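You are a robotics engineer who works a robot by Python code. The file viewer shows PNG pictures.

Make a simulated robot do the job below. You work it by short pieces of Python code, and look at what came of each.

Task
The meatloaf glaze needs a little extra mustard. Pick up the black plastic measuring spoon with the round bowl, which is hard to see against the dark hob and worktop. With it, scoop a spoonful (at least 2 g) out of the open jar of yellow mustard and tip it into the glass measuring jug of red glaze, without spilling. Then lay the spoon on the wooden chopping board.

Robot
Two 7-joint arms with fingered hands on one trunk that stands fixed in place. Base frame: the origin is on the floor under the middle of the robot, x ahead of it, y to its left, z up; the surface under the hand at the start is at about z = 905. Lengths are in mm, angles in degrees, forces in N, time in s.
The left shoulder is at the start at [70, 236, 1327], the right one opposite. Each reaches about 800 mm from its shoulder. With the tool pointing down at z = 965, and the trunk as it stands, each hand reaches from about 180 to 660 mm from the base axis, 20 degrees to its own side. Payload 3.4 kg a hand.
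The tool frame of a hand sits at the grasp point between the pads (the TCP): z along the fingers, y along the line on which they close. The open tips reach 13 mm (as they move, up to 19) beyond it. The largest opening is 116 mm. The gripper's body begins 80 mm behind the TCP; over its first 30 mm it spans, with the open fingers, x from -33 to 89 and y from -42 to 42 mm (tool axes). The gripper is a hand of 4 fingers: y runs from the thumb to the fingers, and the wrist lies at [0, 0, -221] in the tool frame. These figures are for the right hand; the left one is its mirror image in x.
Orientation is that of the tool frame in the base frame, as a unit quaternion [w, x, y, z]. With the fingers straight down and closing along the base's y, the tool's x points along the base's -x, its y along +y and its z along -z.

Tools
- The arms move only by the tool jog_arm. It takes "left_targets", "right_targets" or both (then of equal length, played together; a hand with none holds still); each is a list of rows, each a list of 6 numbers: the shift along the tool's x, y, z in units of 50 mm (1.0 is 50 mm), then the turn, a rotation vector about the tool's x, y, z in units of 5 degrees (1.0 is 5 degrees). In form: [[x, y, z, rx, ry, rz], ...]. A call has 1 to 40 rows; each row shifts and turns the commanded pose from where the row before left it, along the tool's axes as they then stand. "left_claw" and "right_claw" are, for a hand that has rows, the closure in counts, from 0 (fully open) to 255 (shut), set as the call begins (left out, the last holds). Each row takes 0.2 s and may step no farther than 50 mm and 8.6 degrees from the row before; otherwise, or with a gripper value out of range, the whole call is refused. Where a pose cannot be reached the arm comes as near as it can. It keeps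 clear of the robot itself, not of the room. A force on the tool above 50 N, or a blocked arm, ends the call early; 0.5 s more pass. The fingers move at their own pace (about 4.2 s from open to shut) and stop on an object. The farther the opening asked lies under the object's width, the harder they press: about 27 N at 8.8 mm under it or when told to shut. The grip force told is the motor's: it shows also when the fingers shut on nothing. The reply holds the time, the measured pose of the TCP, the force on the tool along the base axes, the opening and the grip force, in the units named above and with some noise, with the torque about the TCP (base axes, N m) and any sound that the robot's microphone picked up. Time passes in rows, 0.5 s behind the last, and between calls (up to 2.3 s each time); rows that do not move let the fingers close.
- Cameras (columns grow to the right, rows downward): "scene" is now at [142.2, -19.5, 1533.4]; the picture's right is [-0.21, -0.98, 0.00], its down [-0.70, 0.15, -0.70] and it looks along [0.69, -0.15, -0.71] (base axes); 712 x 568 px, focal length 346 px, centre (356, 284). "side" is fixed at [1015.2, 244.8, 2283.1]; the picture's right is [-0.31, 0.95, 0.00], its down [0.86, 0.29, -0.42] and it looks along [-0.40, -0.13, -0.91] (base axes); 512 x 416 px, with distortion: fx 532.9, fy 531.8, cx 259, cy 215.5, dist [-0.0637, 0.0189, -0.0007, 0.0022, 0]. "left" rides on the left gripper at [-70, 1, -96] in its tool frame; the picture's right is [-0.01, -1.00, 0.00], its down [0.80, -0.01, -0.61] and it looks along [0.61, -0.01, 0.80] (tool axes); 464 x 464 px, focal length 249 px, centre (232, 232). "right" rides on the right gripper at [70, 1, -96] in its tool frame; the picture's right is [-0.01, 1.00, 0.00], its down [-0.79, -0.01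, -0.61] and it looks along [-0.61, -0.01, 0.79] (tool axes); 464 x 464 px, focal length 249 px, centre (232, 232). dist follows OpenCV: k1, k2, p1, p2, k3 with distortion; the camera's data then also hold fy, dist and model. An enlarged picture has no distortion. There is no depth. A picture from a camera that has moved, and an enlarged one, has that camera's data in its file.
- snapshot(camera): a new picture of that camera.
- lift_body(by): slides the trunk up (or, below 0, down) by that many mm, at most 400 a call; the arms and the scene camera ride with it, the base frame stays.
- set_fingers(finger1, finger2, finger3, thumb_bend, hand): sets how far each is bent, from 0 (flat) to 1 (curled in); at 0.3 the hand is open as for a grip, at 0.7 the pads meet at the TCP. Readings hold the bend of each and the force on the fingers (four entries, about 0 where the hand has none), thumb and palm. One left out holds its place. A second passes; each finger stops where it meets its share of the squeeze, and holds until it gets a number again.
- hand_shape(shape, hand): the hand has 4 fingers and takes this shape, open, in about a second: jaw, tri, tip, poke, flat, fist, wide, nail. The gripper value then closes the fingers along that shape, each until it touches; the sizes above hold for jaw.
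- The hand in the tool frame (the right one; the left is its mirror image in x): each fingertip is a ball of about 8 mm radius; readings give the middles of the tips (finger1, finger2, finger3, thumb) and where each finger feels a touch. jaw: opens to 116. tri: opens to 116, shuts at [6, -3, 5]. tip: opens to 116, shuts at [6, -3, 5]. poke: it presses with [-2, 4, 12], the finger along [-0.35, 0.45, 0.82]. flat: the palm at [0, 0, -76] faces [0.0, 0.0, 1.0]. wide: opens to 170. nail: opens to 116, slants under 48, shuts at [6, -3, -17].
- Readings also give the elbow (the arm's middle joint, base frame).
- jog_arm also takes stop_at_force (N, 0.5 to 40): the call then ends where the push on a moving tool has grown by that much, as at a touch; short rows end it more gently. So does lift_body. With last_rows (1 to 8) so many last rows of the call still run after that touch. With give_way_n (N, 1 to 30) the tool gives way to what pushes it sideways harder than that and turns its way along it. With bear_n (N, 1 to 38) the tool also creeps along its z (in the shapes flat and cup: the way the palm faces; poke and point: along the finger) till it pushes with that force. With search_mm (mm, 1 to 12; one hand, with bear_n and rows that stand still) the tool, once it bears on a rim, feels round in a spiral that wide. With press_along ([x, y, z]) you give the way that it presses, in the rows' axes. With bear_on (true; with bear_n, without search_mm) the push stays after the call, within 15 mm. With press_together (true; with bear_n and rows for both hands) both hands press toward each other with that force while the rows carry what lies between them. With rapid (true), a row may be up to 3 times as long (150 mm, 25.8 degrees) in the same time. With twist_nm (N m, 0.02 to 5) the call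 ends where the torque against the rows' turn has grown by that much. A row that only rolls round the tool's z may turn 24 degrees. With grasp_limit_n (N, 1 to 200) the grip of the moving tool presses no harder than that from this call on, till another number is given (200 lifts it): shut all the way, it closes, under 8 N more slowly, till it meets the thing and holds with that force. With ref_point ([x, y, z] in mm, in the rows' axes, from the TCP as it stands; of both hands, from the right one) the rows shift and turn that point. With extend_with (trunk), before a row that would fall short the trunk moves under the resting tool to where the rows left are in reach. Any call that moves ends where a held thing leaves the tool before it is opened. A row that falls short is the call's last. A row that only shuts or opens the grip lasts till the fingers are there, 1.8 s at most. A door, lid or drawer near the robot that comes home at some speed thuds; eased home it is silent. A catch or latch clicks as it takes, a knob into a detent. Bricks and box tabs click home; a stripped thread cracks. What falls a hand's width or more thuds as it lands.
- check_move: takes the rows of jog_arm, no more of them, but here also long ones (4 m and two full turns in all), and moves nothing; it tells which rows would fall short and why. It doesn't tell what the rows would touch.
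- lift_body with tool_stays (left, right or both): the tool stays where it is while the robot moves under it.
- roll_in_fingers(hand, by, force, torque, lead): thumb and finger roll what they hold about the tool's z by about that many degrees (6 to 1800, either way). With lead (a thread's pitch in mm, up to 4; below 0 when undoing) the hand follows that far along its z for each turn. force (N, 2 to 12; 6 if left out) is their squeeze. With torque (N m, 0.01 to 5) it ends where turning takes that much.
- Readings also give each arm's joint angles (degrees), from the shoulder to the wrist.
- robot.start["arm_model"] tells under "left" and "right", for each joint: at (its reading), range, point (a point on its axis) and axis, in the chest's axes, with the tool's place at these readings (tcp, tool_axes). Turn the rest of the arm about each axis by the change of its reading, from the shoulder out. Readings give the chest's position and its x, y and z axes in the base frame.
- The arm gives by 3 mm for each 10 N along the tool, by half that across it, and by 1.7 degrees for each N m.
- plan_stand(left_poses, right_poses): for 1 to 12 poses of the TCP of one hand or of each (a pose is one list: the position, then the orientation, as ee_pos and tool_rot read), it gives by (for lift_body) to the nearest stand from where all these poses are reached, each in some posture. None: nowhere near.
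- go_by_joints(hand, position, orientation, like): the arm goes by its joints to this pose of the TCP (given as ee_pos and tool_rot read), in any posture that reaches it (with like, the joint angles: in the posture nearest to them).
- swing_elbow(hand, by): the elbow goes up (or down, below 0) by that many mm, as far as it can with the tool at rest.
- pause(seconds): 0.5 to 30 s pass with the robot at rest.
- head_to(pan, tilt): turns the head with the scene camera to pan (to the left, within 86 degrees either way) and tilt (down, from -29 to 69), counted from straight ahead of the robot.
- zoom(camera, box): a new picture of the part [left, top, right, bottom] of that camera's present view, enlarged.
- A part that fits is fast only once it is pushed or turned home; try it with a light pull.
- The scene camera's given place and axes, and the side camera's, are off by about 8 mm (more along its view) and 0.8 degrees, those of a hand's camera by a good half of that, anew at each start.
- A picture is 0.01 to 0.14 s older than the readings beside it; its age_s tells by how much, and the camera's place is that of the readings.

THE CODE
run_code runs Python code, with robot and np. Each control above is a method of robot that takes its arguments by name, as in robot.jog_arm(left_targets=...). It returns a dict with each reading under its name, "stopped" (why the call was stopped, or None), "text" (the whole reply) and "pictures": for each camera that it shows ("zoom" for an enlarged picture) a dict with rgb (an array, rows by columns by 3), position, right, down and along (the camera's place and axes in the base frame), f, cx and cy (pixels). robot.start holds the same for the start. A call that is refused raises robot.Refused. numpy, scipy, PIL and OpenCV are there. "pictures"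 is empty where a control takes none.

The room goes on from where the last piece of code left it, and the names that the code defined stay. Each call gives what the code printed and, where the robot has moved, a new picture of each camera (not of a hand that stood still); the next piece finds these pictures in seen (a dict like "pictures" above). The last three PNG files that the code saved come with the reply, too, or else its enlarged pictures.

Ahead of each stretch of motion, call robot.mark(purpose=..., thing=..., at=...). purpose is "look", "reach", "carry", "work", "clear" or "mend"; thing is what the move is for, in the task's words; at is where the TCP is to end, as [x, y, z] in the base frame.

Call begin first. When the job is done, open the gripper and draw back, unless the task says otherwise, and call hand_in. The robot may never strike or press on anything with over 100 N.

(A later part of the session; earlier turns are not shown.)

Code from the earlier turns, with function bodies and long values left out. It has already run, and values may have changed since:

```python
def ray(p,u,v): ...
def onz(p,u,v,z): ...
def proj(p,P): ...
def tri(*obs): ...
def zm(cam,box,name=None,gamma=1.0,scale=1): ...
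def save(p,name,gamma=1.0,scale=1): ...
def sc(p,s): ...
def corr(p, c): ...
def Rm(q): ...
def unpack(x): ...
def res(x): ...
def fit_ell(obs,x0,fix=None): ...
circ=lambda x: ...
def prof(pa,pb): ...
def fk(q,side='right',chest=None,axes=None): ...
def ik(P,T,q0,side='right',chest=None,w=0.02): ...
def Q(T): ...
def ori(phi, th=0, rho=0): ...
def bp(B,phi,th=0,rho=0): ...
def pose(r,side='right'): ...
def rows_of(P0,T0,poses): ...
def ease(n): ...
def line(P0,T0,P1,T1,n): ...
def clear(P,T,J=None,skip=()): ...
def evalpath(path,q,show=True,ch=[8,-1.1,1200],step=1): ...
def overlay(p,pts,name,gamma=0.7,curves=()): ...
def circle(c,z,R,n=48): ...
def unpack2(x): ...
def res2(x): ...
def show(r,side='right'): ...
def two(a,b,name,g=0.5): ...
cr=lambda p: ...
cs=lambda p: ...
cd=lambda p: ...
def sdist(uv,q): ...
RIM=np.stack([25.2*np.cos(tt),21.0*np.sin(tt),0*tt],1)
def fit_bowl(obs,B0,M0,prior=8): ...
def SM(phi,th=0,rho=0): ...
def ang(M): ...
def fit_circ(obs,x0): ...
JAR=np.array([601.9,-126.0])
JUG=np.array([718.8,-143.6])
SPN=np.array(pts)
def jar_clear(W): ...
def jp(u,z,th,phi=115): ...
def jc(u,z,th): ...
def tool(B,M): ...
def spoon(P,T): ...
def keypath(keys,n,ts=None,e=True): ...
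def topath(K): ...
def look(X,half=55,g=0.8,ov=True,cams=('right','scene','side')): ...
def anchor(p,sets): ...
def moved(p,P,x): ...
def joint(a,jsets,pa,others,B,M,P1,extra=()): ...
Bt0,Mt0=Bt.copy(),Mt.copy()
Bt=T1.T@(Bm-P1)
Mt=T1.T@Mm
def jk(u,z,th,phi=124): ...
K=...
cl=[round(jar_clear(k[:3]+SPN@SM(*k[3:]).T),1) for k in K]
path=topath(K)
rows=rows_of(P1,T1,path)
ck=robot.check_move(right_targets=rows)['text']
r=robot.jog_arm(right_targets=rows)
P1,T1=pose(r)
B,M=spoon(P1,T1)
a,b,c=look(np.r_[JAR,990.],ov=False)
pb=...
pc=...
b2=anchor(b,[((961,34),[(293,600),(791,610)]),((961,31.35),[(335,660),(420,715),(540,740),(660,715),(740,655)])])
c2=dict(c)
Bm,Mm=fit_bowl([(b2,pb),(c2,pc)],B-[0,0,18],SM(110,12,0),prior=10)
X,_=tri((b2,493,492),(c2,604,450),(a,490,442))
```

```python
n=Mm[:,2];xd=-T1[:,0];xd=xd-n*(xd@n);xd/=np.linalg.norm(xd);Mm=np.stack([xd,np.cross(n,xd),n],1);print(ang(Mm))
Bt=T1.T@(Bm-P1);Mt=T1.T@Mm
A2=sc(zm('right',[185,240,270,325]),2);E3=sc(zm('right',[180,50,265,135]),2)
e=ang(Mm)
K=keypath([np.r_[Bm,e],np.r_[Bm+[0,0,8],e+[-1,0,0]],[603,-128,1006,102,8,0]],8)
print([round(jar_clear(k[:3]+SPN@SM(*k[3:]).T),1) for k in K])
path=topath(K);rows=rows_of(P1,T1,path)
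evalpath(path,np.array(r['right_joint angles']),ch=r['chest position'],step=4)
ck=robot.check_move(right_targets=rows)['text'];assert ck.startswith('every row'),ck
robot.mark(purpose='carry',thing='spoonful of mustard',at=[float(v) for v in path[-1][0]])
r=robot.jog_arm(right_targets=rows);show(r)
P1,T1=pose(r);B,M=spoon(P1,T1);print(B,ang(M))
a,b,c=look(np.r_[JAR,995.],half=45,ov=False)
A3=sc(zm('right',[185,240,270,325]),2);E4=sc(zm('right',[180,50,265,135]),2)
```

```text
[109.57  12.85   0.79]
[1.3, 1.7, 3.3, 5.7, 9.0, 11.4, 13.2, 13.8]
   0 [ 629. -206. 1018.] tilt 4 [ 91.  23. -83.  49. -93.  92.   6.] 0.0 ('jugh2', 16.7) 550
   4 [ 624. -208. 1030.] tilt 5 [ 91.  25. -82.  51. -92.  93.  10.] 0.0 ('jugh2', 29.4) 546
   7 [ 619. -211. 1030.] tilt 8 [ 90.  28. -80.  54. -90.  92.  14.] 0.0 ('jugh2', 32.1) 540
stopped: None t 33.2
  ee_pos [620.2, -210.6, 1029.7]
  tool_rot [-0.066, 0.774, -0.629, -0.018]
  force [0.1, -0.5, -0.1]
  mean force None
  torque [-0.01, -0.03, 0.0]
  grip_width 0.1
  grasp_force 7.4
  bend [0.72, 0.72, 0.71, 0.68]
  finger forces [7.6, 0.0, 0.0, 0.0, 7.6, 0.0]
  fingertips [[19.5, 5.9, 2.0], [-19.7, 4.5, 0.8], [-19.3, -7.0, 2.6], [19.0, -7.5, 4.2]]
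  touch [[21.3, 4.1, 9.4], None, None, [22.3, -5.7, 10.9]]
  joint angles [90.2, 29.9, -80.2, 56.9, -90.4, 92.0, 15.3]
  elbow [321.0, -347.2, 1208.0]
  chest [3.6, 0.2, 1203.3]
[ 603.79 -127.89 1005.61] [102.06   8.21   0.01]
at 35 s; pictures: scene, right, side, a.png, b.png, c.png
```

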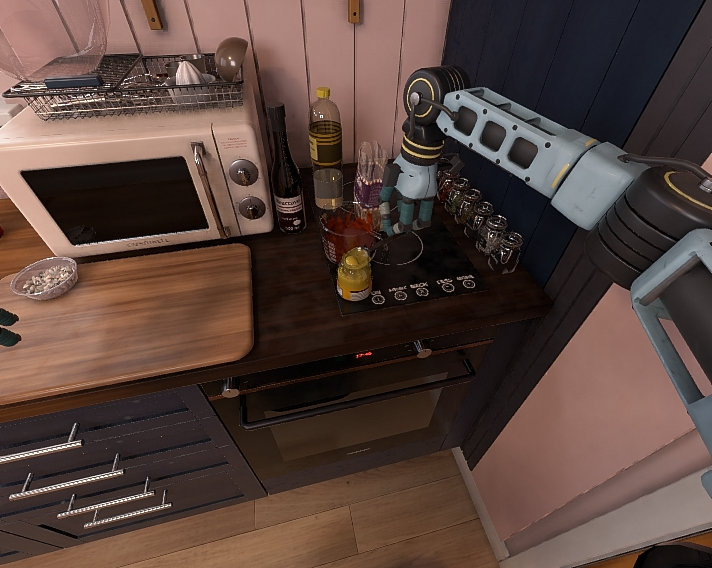

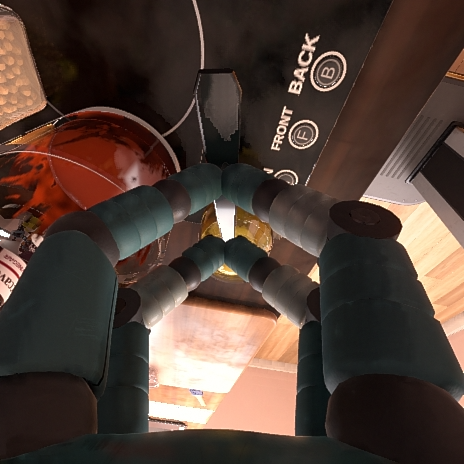

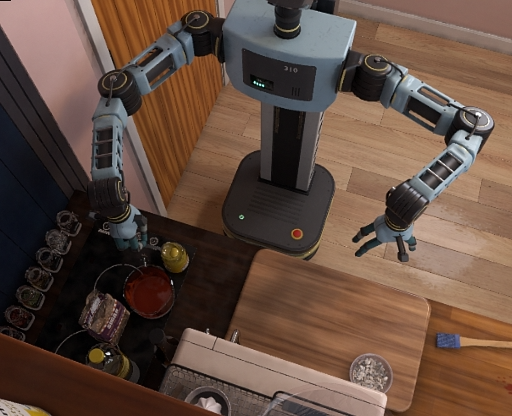

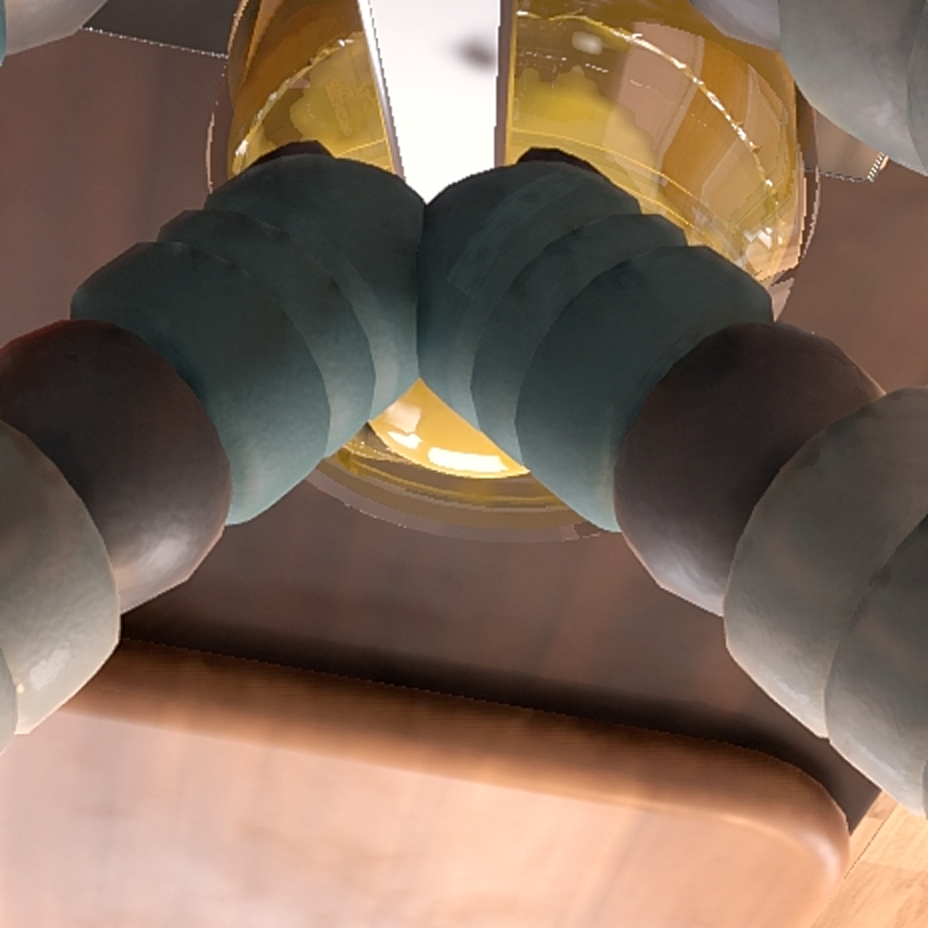

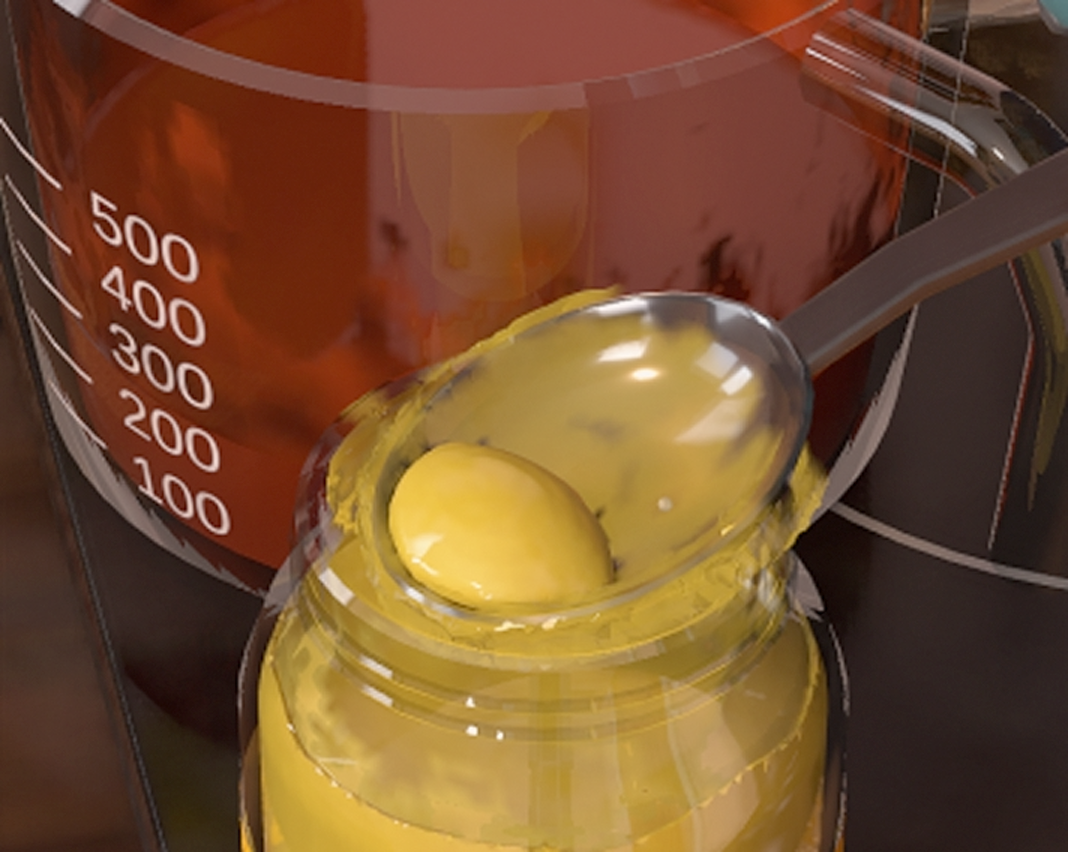

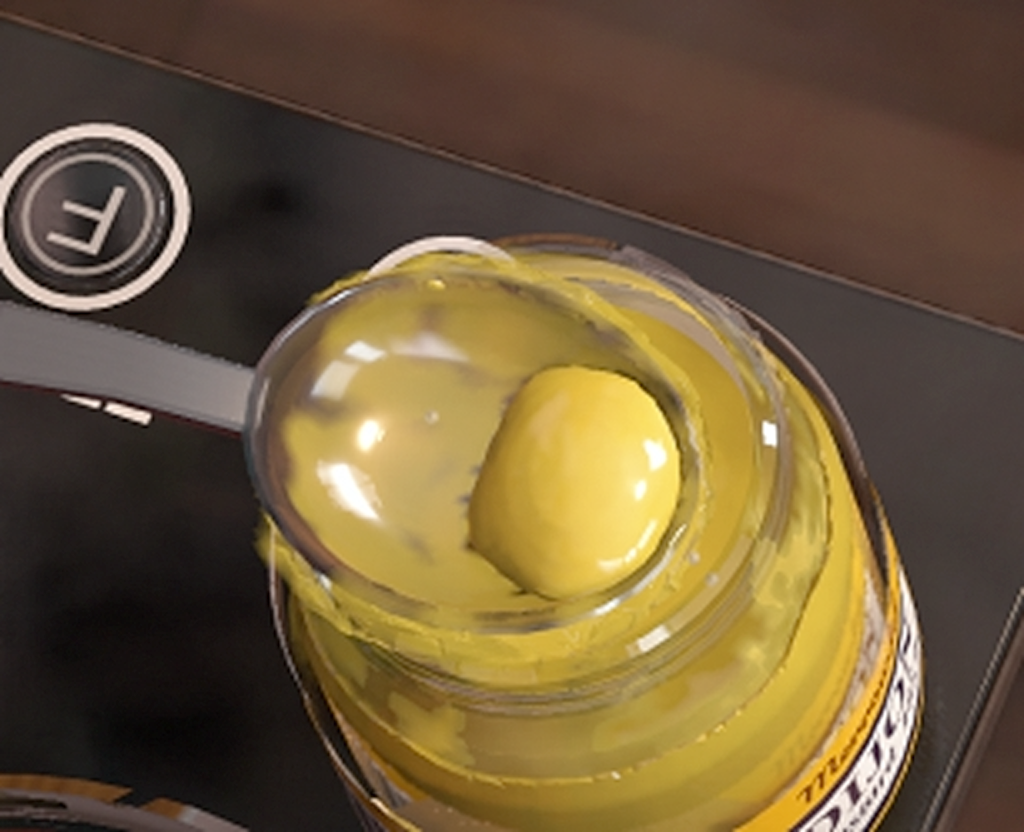

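```python
pb=[(812,390),(795,342),(745,305),(680,292),(600,300),(510,340),(420,400),(372,490),(385,570),(440,610),(520,622),(620,606),(715,560),(785,480)]
pc=[(246,425),(265,350),(330,297),(410,275),(500,283),(600,330),(680,400),(703,480),(670,565),(590,620),(490,634),(380,612),(285,540)]
b2=dict(b);b2['position']=b['position']+[-.5,-.2,-.5]
c2=dict(c);c2['position']=c['position']+[-.26,-.62,.26]
Bm,Mm=fit_bowl([(b2,pb),(c2,pc)],B-[0,0,18],SM(102,18,0),prior=10);print(Bm,ang(Mm),T1.T@(Bm-P1))
n=Mm[:,2];xd=-T1[:,0];xd=xd-n*(xd@n);xd/=np.linalg.norm(xd);Mm=np.stack([xd,np.cross(n,xd),n],1);print(ang(Mm))
PIV=np.array([22,-0.8,10.5]);Wp=P1+T1@PIV;PS=Mm.T@(Wp-Bm);print('pivot',Wp,'in spoon frame',PS,'originally',Mt0.T@(PIV-Bt0))
print('clear',jar_clear(Bm+SPN@Mm.T),'along/lat',SM(102).T@(Bm-np.r_[JAR,0]))
for p,n in((c2,'a.png'),(b2,'b.png')): overlay(p,[],n,0.8,[circle(JAR,985,24),circle(JAR,961,34),(Bm+RIM@Mm.T)[::4]])
save(sc(zm('scene',[345,200,435,275]),1.5),'c.png',0.6)
```

```text
fit rms 0.2597548534620426 cam shifts [-0.03  0.04 -0.01 -0.07]
[ 605.   -132.22  988.3 ] [99.22 17.11 -3.33] [-74.74   2.5   49.96]
[100.92  17.2   -2.82]
pivot [ 626.13 -230.51 1016.92] in spoon frame [-104.48   -2.01   -2.48] originally [-104.43   -0.84   -3.37]
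clear 0.3374378938128899 along/lat [ -6.73  -1.74 988.3 ]
at 38 s; pictures: a.png, b.png, c.png
```

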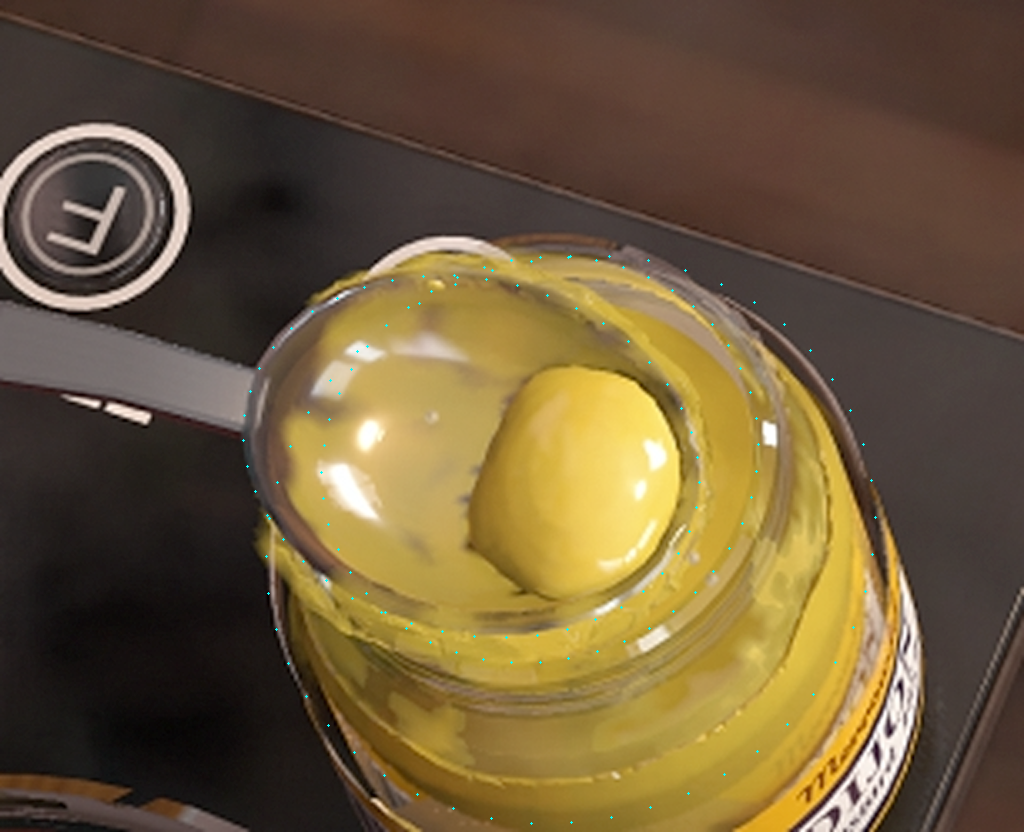

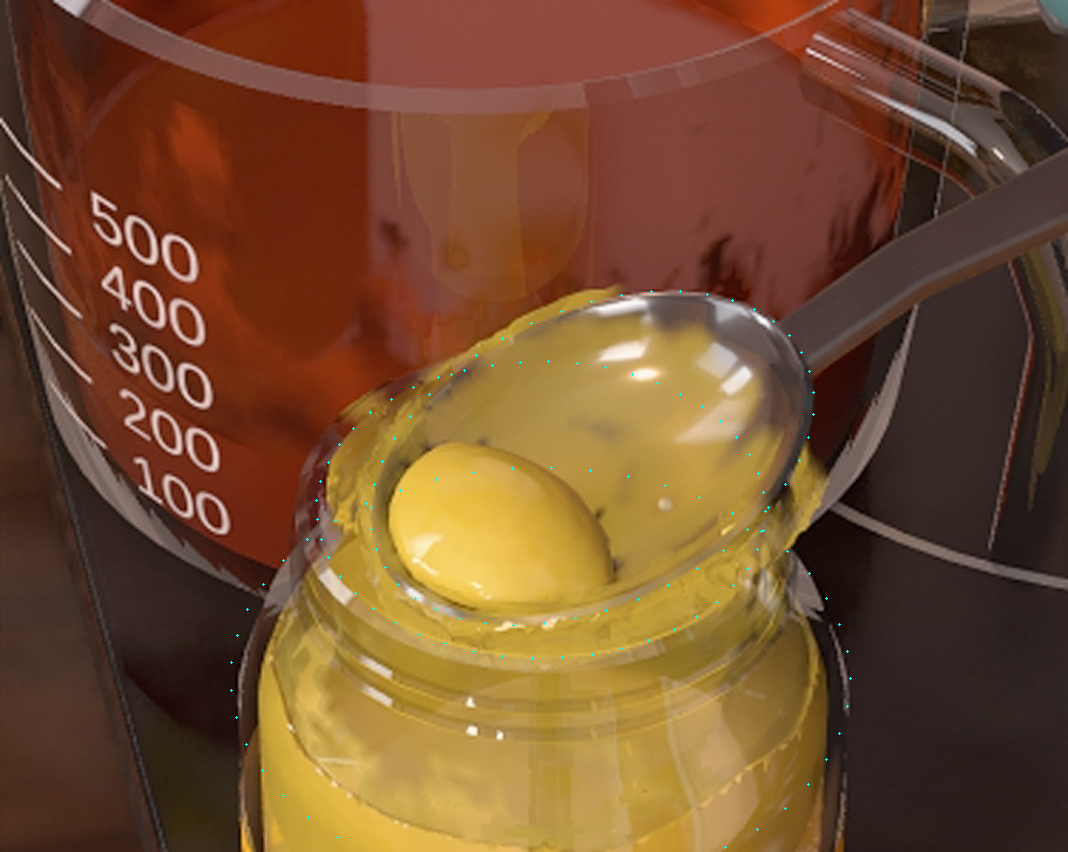

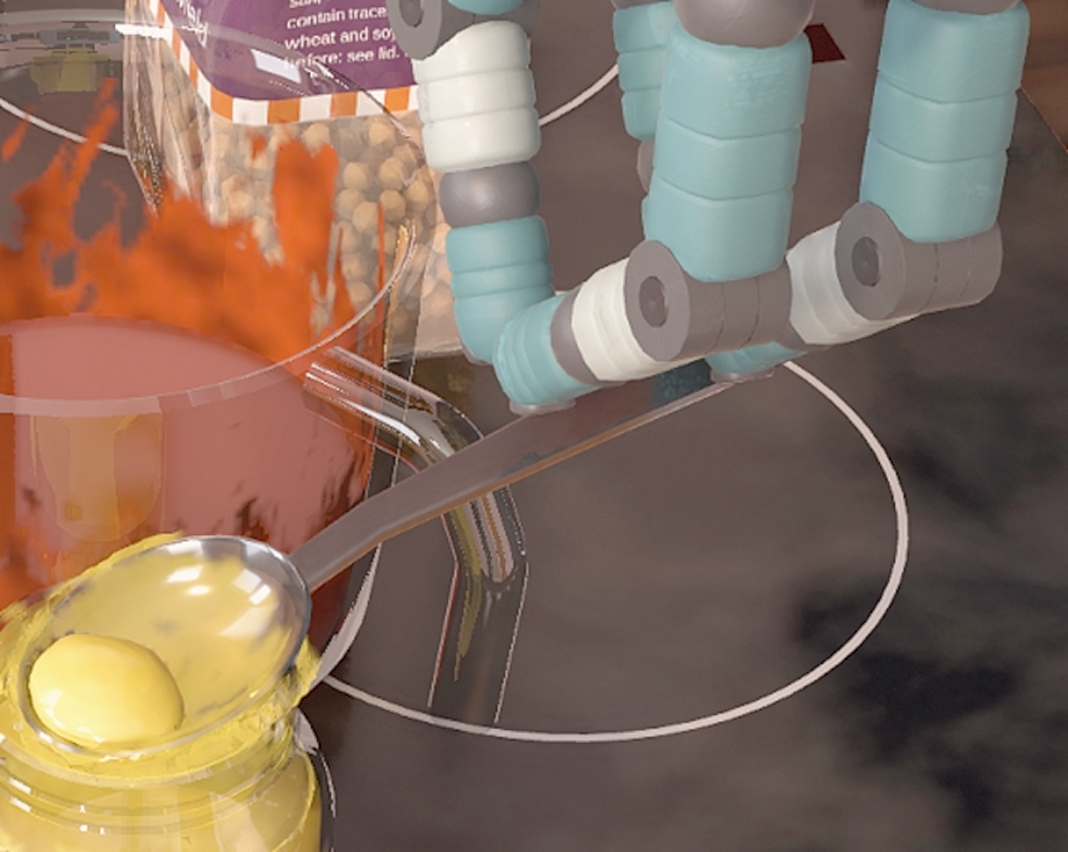

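```python
P1,T1=pose(r);e0=ang(T1@np.diag([-1,1,-1.]));print(e0)
K=keypath([np.r_[Bm,ang(Mm)],jk(-5,987,26,104),jk(-3.5,984.5,35,109),jk(-2,978,44,116),jk(0,968,51,123),jk(4,955,55.5,131),jk(9,945,57,137),jk(11,940,58,140)],22)
S=ease(22);path=[]
for k,s in zip(K,S):
    tilt=e0[1]+(43-e0[1])*s
    T=ori(k[3]+(e0[0]-K[0][3])*(1-s),tilt,e0[2]*(1-s))
    ps=PS+(np.array([-104.5,-1,-3])-PS)*min(1,2*s)
    W=k[:3]+SM(*k[3:])@ps-np.array([2,-2.5,-2])*max(0,tilt)/58
    path.append((W-T@PIV,T))
print([round(jar_clear(k[:3]+SPN[:-20]@SM(*k[3:]).T),1) for k in K])
print('droop',[round(k[4]-ang(T@np.diag([-1,1,-1.]))[1]) for k,(P,T) in zip(K,path)])
rows=rows_of(P1,T1,path);print(np.array(rows)[:2])
evalpath(path,np.array(r['right_joint angles']),ch=r['chest position'],step=5)
ck=robot.check_move(right_targets=rows)['text'];assert ck.startswith('every row'),ck
robot.mark(purpose='mend',thing='black plastic measuring spoon',at=[float(v) for v in path[-1][0]])
r=robot.jog_arm(right_targets=rows,stop_at_force=3);show(r)
a,b,c=look(np.r_[JAR+[10,-10],995.],half=65,ov=False)
```

```text
[102.06  -6.37  -4.59]
[0.5, 0.5, 0.8, 1.4, 1.8, 2.0, 2.2, 2.1, 2.0, 2.2, 2.8, 3.0, 3.4, 4.2, 5.0, 4.6, 4.5, 4.2, 3.7, 3.4, 3.3, 3.2]
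droop [24, 24, 24, 25, 26, 26, 27, 28, 28, 28, 28, 27, 27, 25, 24, 22, 20, 18, 17, 16, 15, 15]
[[-0.01 -0.   -0.01 -0.01  0.06 -0.  ]
 [-0.02 -0.   -0.03 -0.02  0.17 -0.07]]
   0 [ 620. -210. 1030.] tilt 8 [ 90.  28. -80.  54. -91.  92.  14.] 0.0 ('jugh2', 32.0) 541
   5 [ 621. -198. 1044.] tilt 5 [ 94.  23. -84.  53. -95.  95.  13.] 0.0 ('jug', 41.0) 541
   10 [ 625. -171. 1053.] tilt 18 [  97.   17.  -91.   58. -104.   96.   10.] 0.0 ('jug', 40.8) 533
   15 [ 622. -149. 1036.] tilt 34 [  97.   17.  -98.   72. -115.   93.   12.] 0.0 ('jarneck', 24.1) 501
   20 [ 619. -139. 1022.] tilt 43 [  97.   18. -103.   81. -123.   91.   15.] 0.0 ('jarneck', 8.4) 477
   21 [ 619. -139. 1021.] tilt 43 [  97.   18. -103.   81. -123.   91.   15.] 0.0 ('jarneck', 7.8) 476
stopped: None t 45.5
  ee_pos [618.5, -139.3, 1022.9]
  tool_rot [0.124, 0.874, -0.318, 0.345]
  force [-0.9, 0.1, 0.1]
  mean force None
  torque [0.03, -0.02, -0.01]
  grip_width 0.1
  grasp_force 7.4
  bend [0.72, 0.72, 0.71, 0.68]
  finger forces [7.8, 0.0, 0.0, 0.0, 7.8, 0.0]
  fingertips [[19.5, 5.9, 2.0], [-19.7, 4.5, 0.8], [-19.3, -7.0, 2.6], [19.0, -7.5, 4.2]]
  touch [[22.8, 3.5, 8.3], None, None, [21.8, -5.8, 10.3]]
  joint angles [97.4, 18.8, -103.0, 83.3, -123.5, 91.3, 16.1]
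  elbow [338.0, -297.6, 1233.2]
  chest [3.3, 0.7, 1203.3]
at 46 s; pictures: scene, right, side, a.png, b.png, c.png
```

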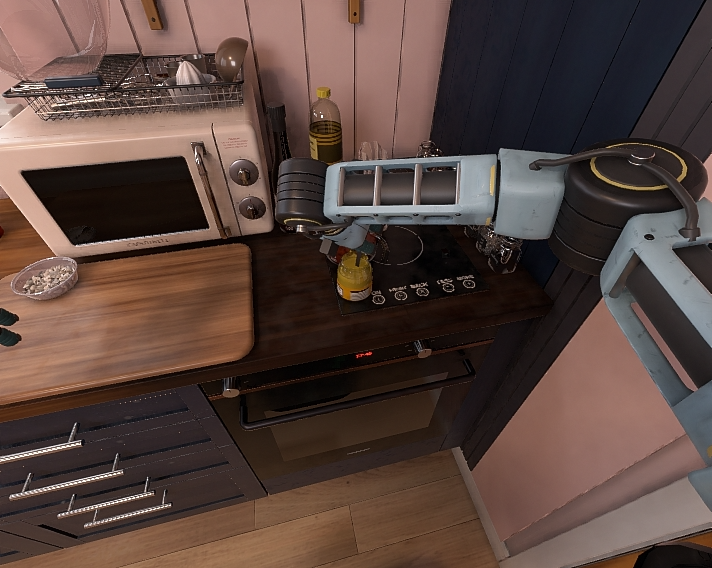

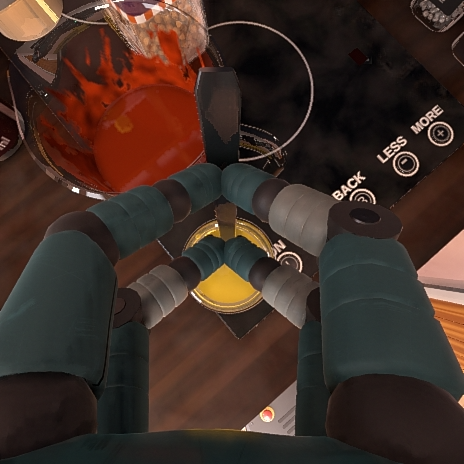

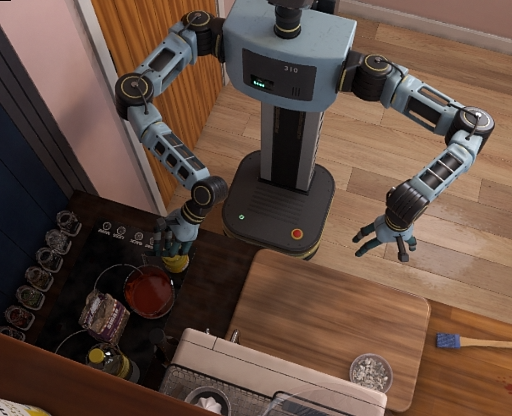

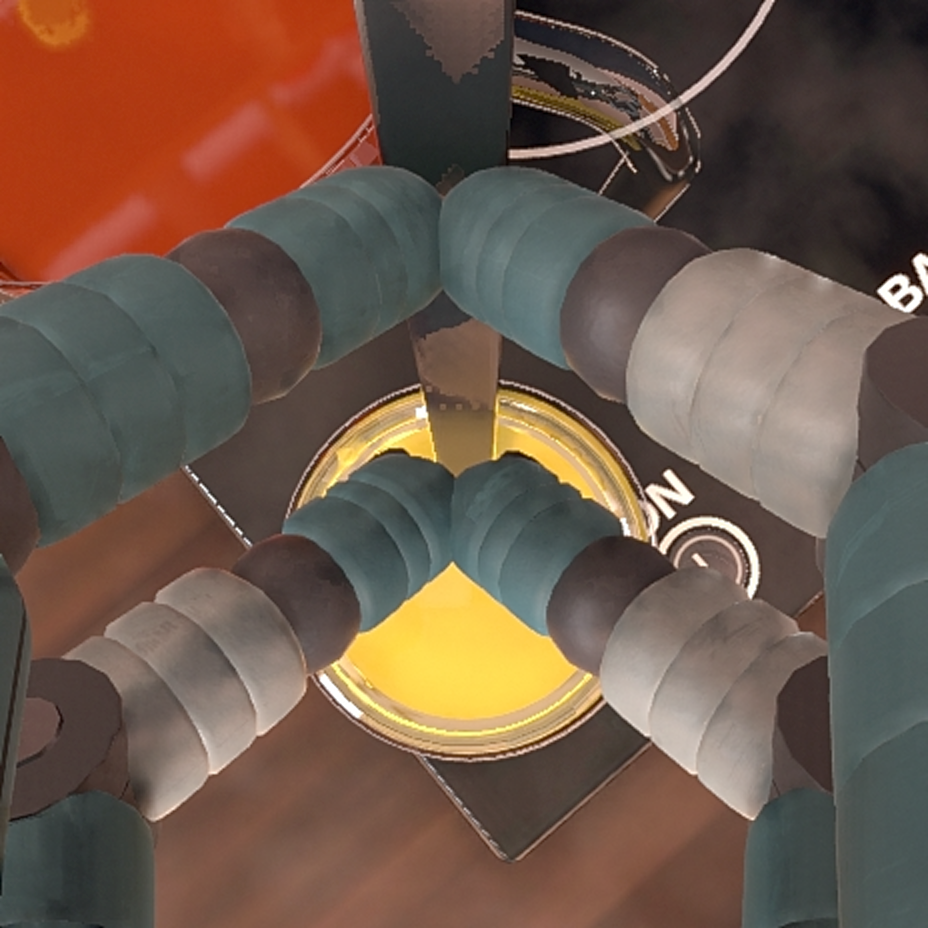

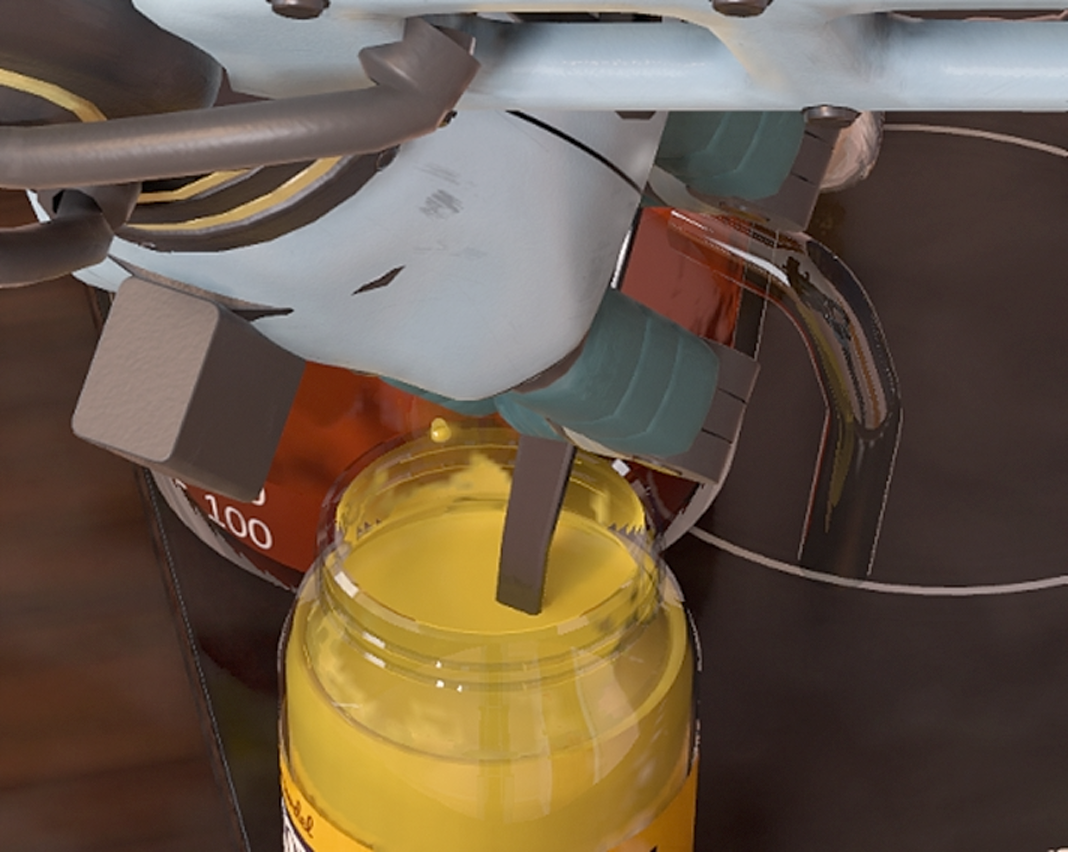

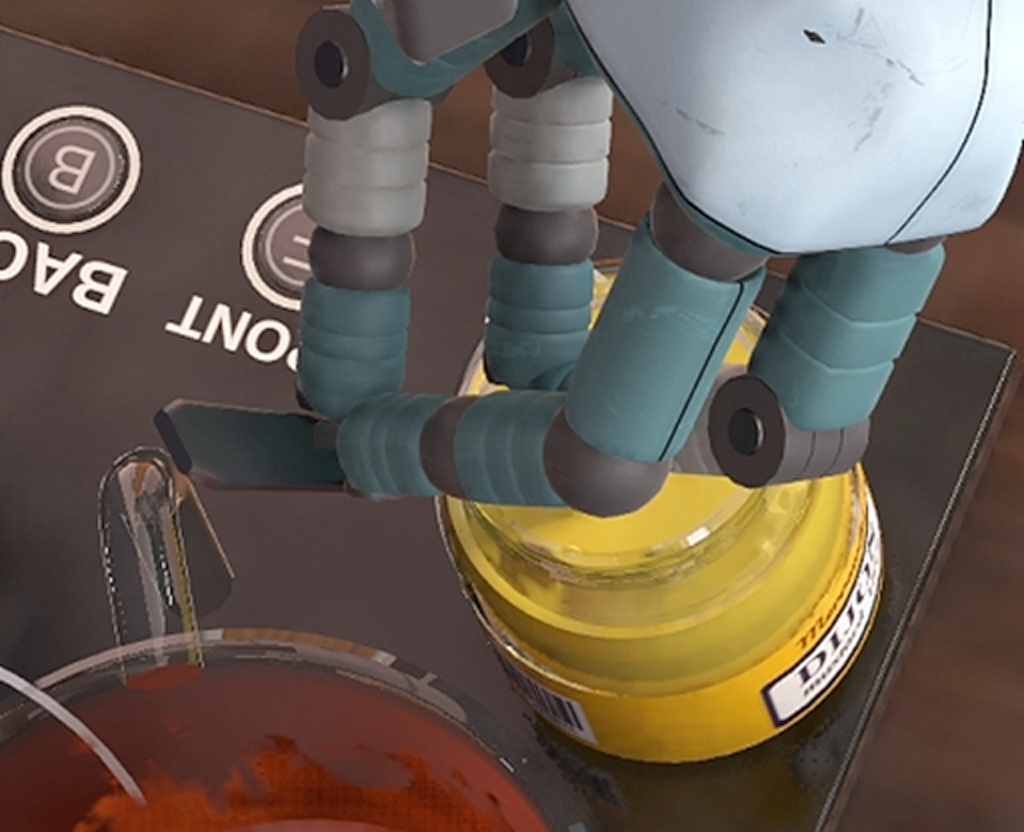

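```python
P1,T1=pose(r)
for t in([-19,-66,5],[-19,-45,11],[19,-66,5],[-19,-22,7]):
    W=P1+T1@t+[2,-2.5,-2];print(t,W,'to jug rim',np.hypot(np.linalg.norm(W[:2]-JUG)-61,W[2]-994)-11)
    assert np.hypot(np.linalg.norm(W[:2]-JUG)-61,W[2]-994)-11>4
robot.mark(purpose='mend',thing='black plastic measuring spoon',at=r['right_ee_pos'])
r=robot.hand_shape(shape='nail',hand='right');show(r)
a,b,c=look(np.r_[JAR+[20,-15],1005.],half=80,ov=False)
```

```text
[-19, -66, 5] [ 654.85  -84.43 1004.46] to jug rim 17.138915981522413
[-19, -45, 11] [ 644.52 -103.15 1000.01] to jug rim 13.332779470729736
[19, -66, 5] [ 676.11 -102.31 1030.39] to jug rim 25.42094074785249
[-19, -22, 7] [ 627.66 -119.04 1002.88] to jug rim 23.54839151457476
stopped: None t 46.7
  ee_pos [618.6, -139.3, 1023.0]
  tool_rot [0.124, 0.874, -0.318, 0.345]
  force [-0.3, -0.1, -0.3]
  mean force None
  torque [0.02, 0.03, 0.01]
  grip_width 114.2
  grasp_force 0.0
  bend [0.35, 0.33, 0.35, 0.3]
  finger forces [0.0, 0.0, 0.0, 0.0, 0.0, 0.0]
  fingertips [[19.4, 58.3, 7.1], [-18.8, 62.2, 6.1], [-19.2, -58.3, 6.1], [19.1, -63.1, 5.8]]
  touch None
  joint angles [97.4, 18.8, -103.0, 83.3, -123.5, 91.3, 16.1]
  elbow [338.0, -297.6, 1233.2]
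  chest [3.3, 0.7, 1203.3]
at 47 s; pictures: scene, right, side, a.png, b.png, c.png
```

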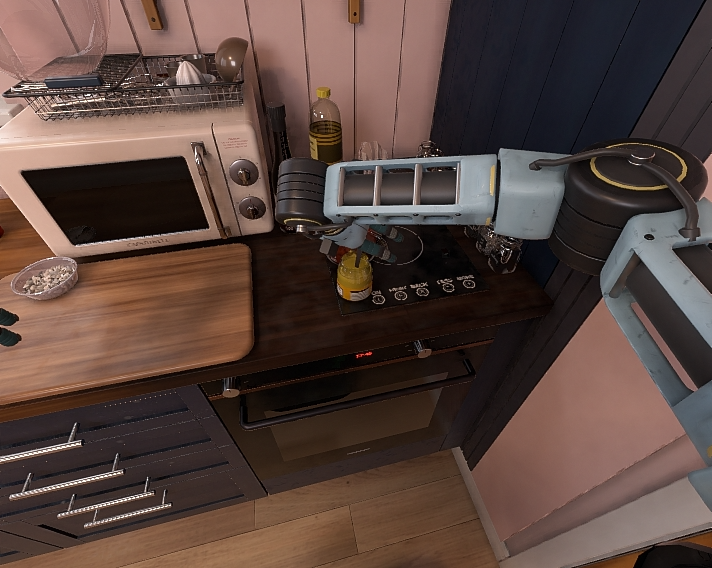

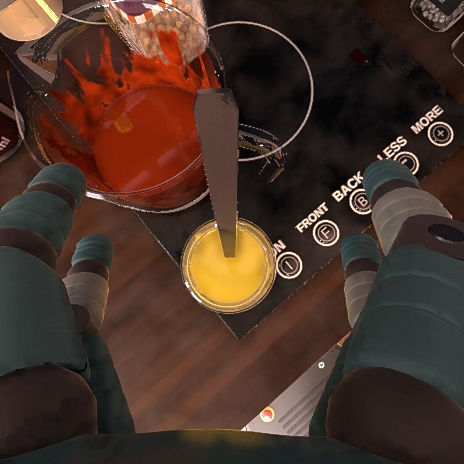

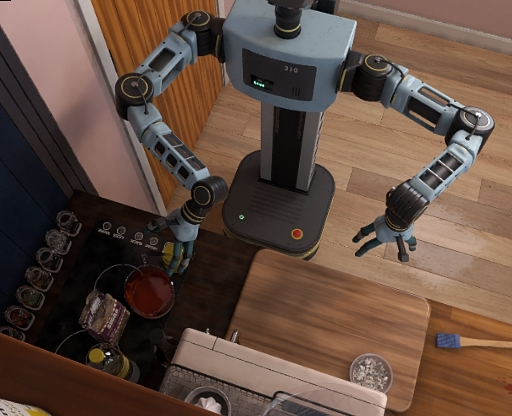

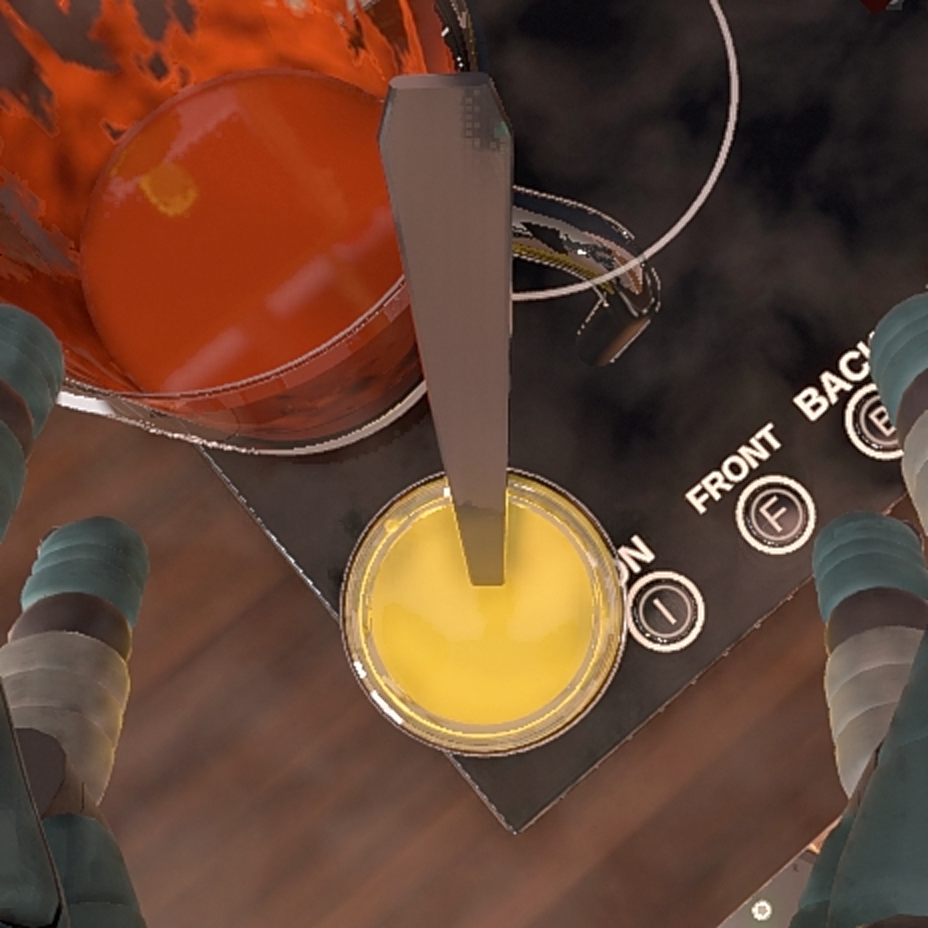

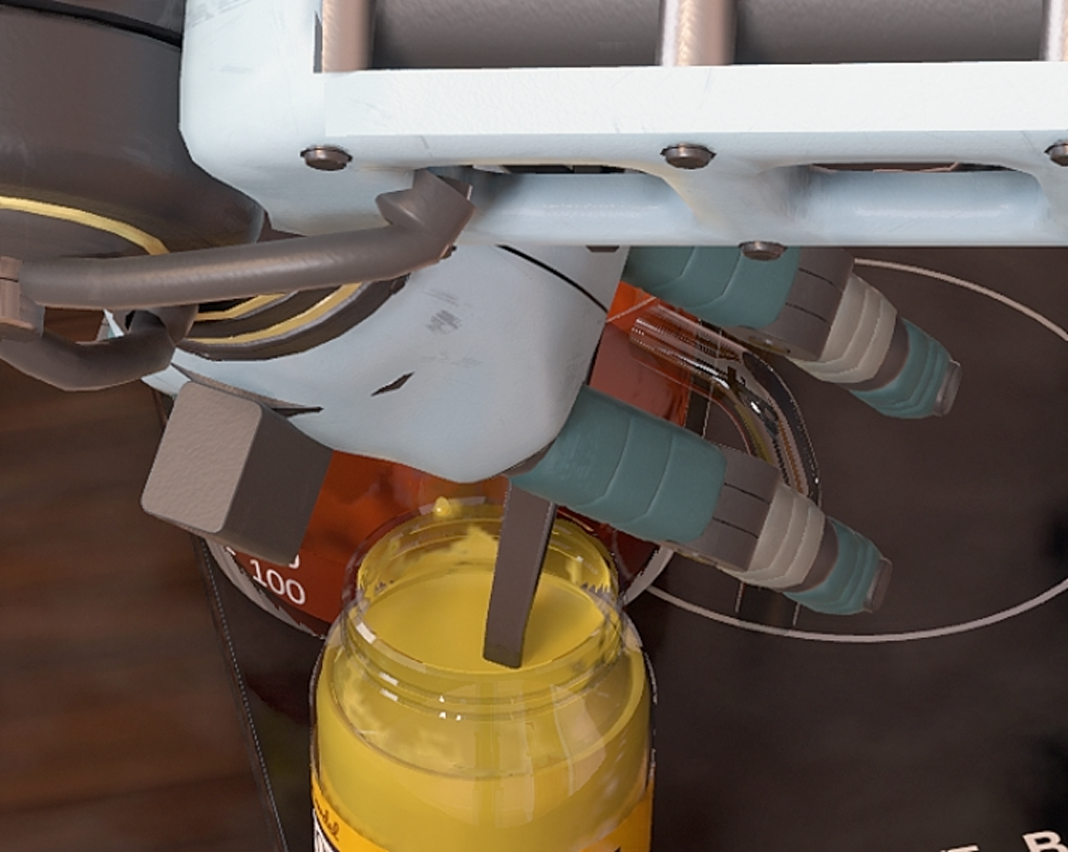

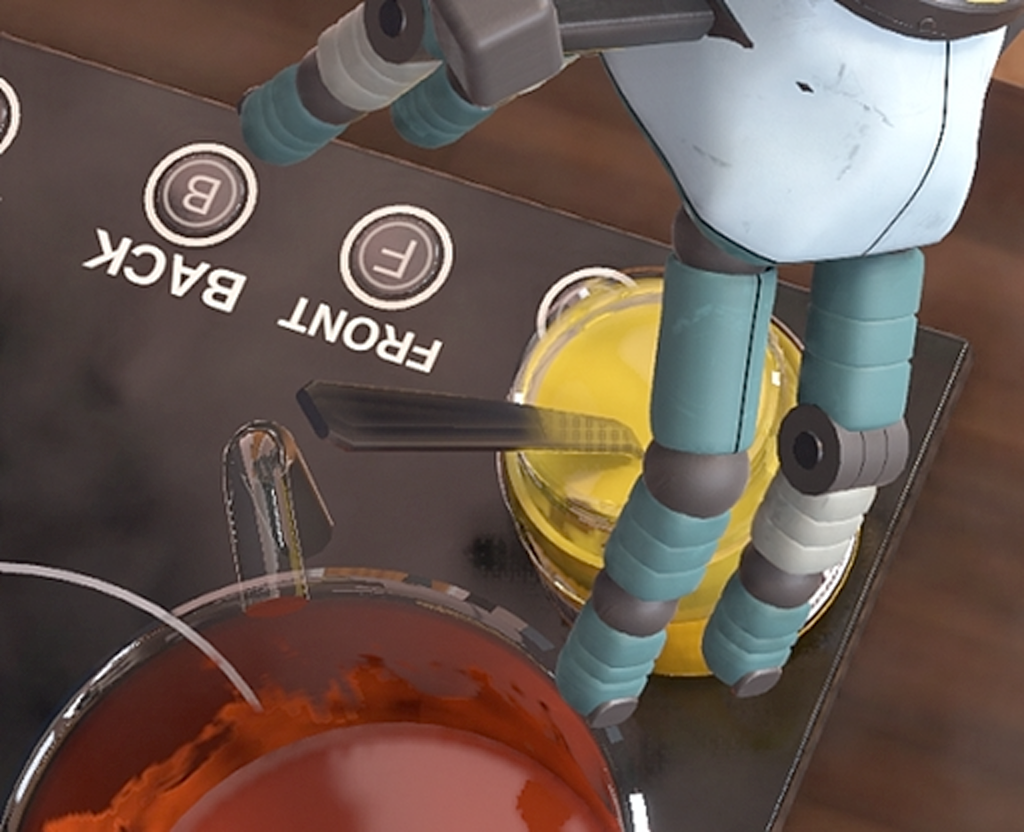

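```python
ra=cr(sc(zm('right',[130,70,400,340]),2));save(ra,'a.png',0.6)
rb=cr(sc(zm('right',[290,30,464,204]),2));save(rb,'b.png',0.6)
dc=cd(sc(zm('side',[125,225,200,285]),2));save(dc,'c.png',0.5)
print(robot.snapshot(camera='right').keys())
```

```text
dict_keys(['stopped', 'text', 'taken', 'pictures'])
at 47 s; pictures: a.png, b.png, c.png
```

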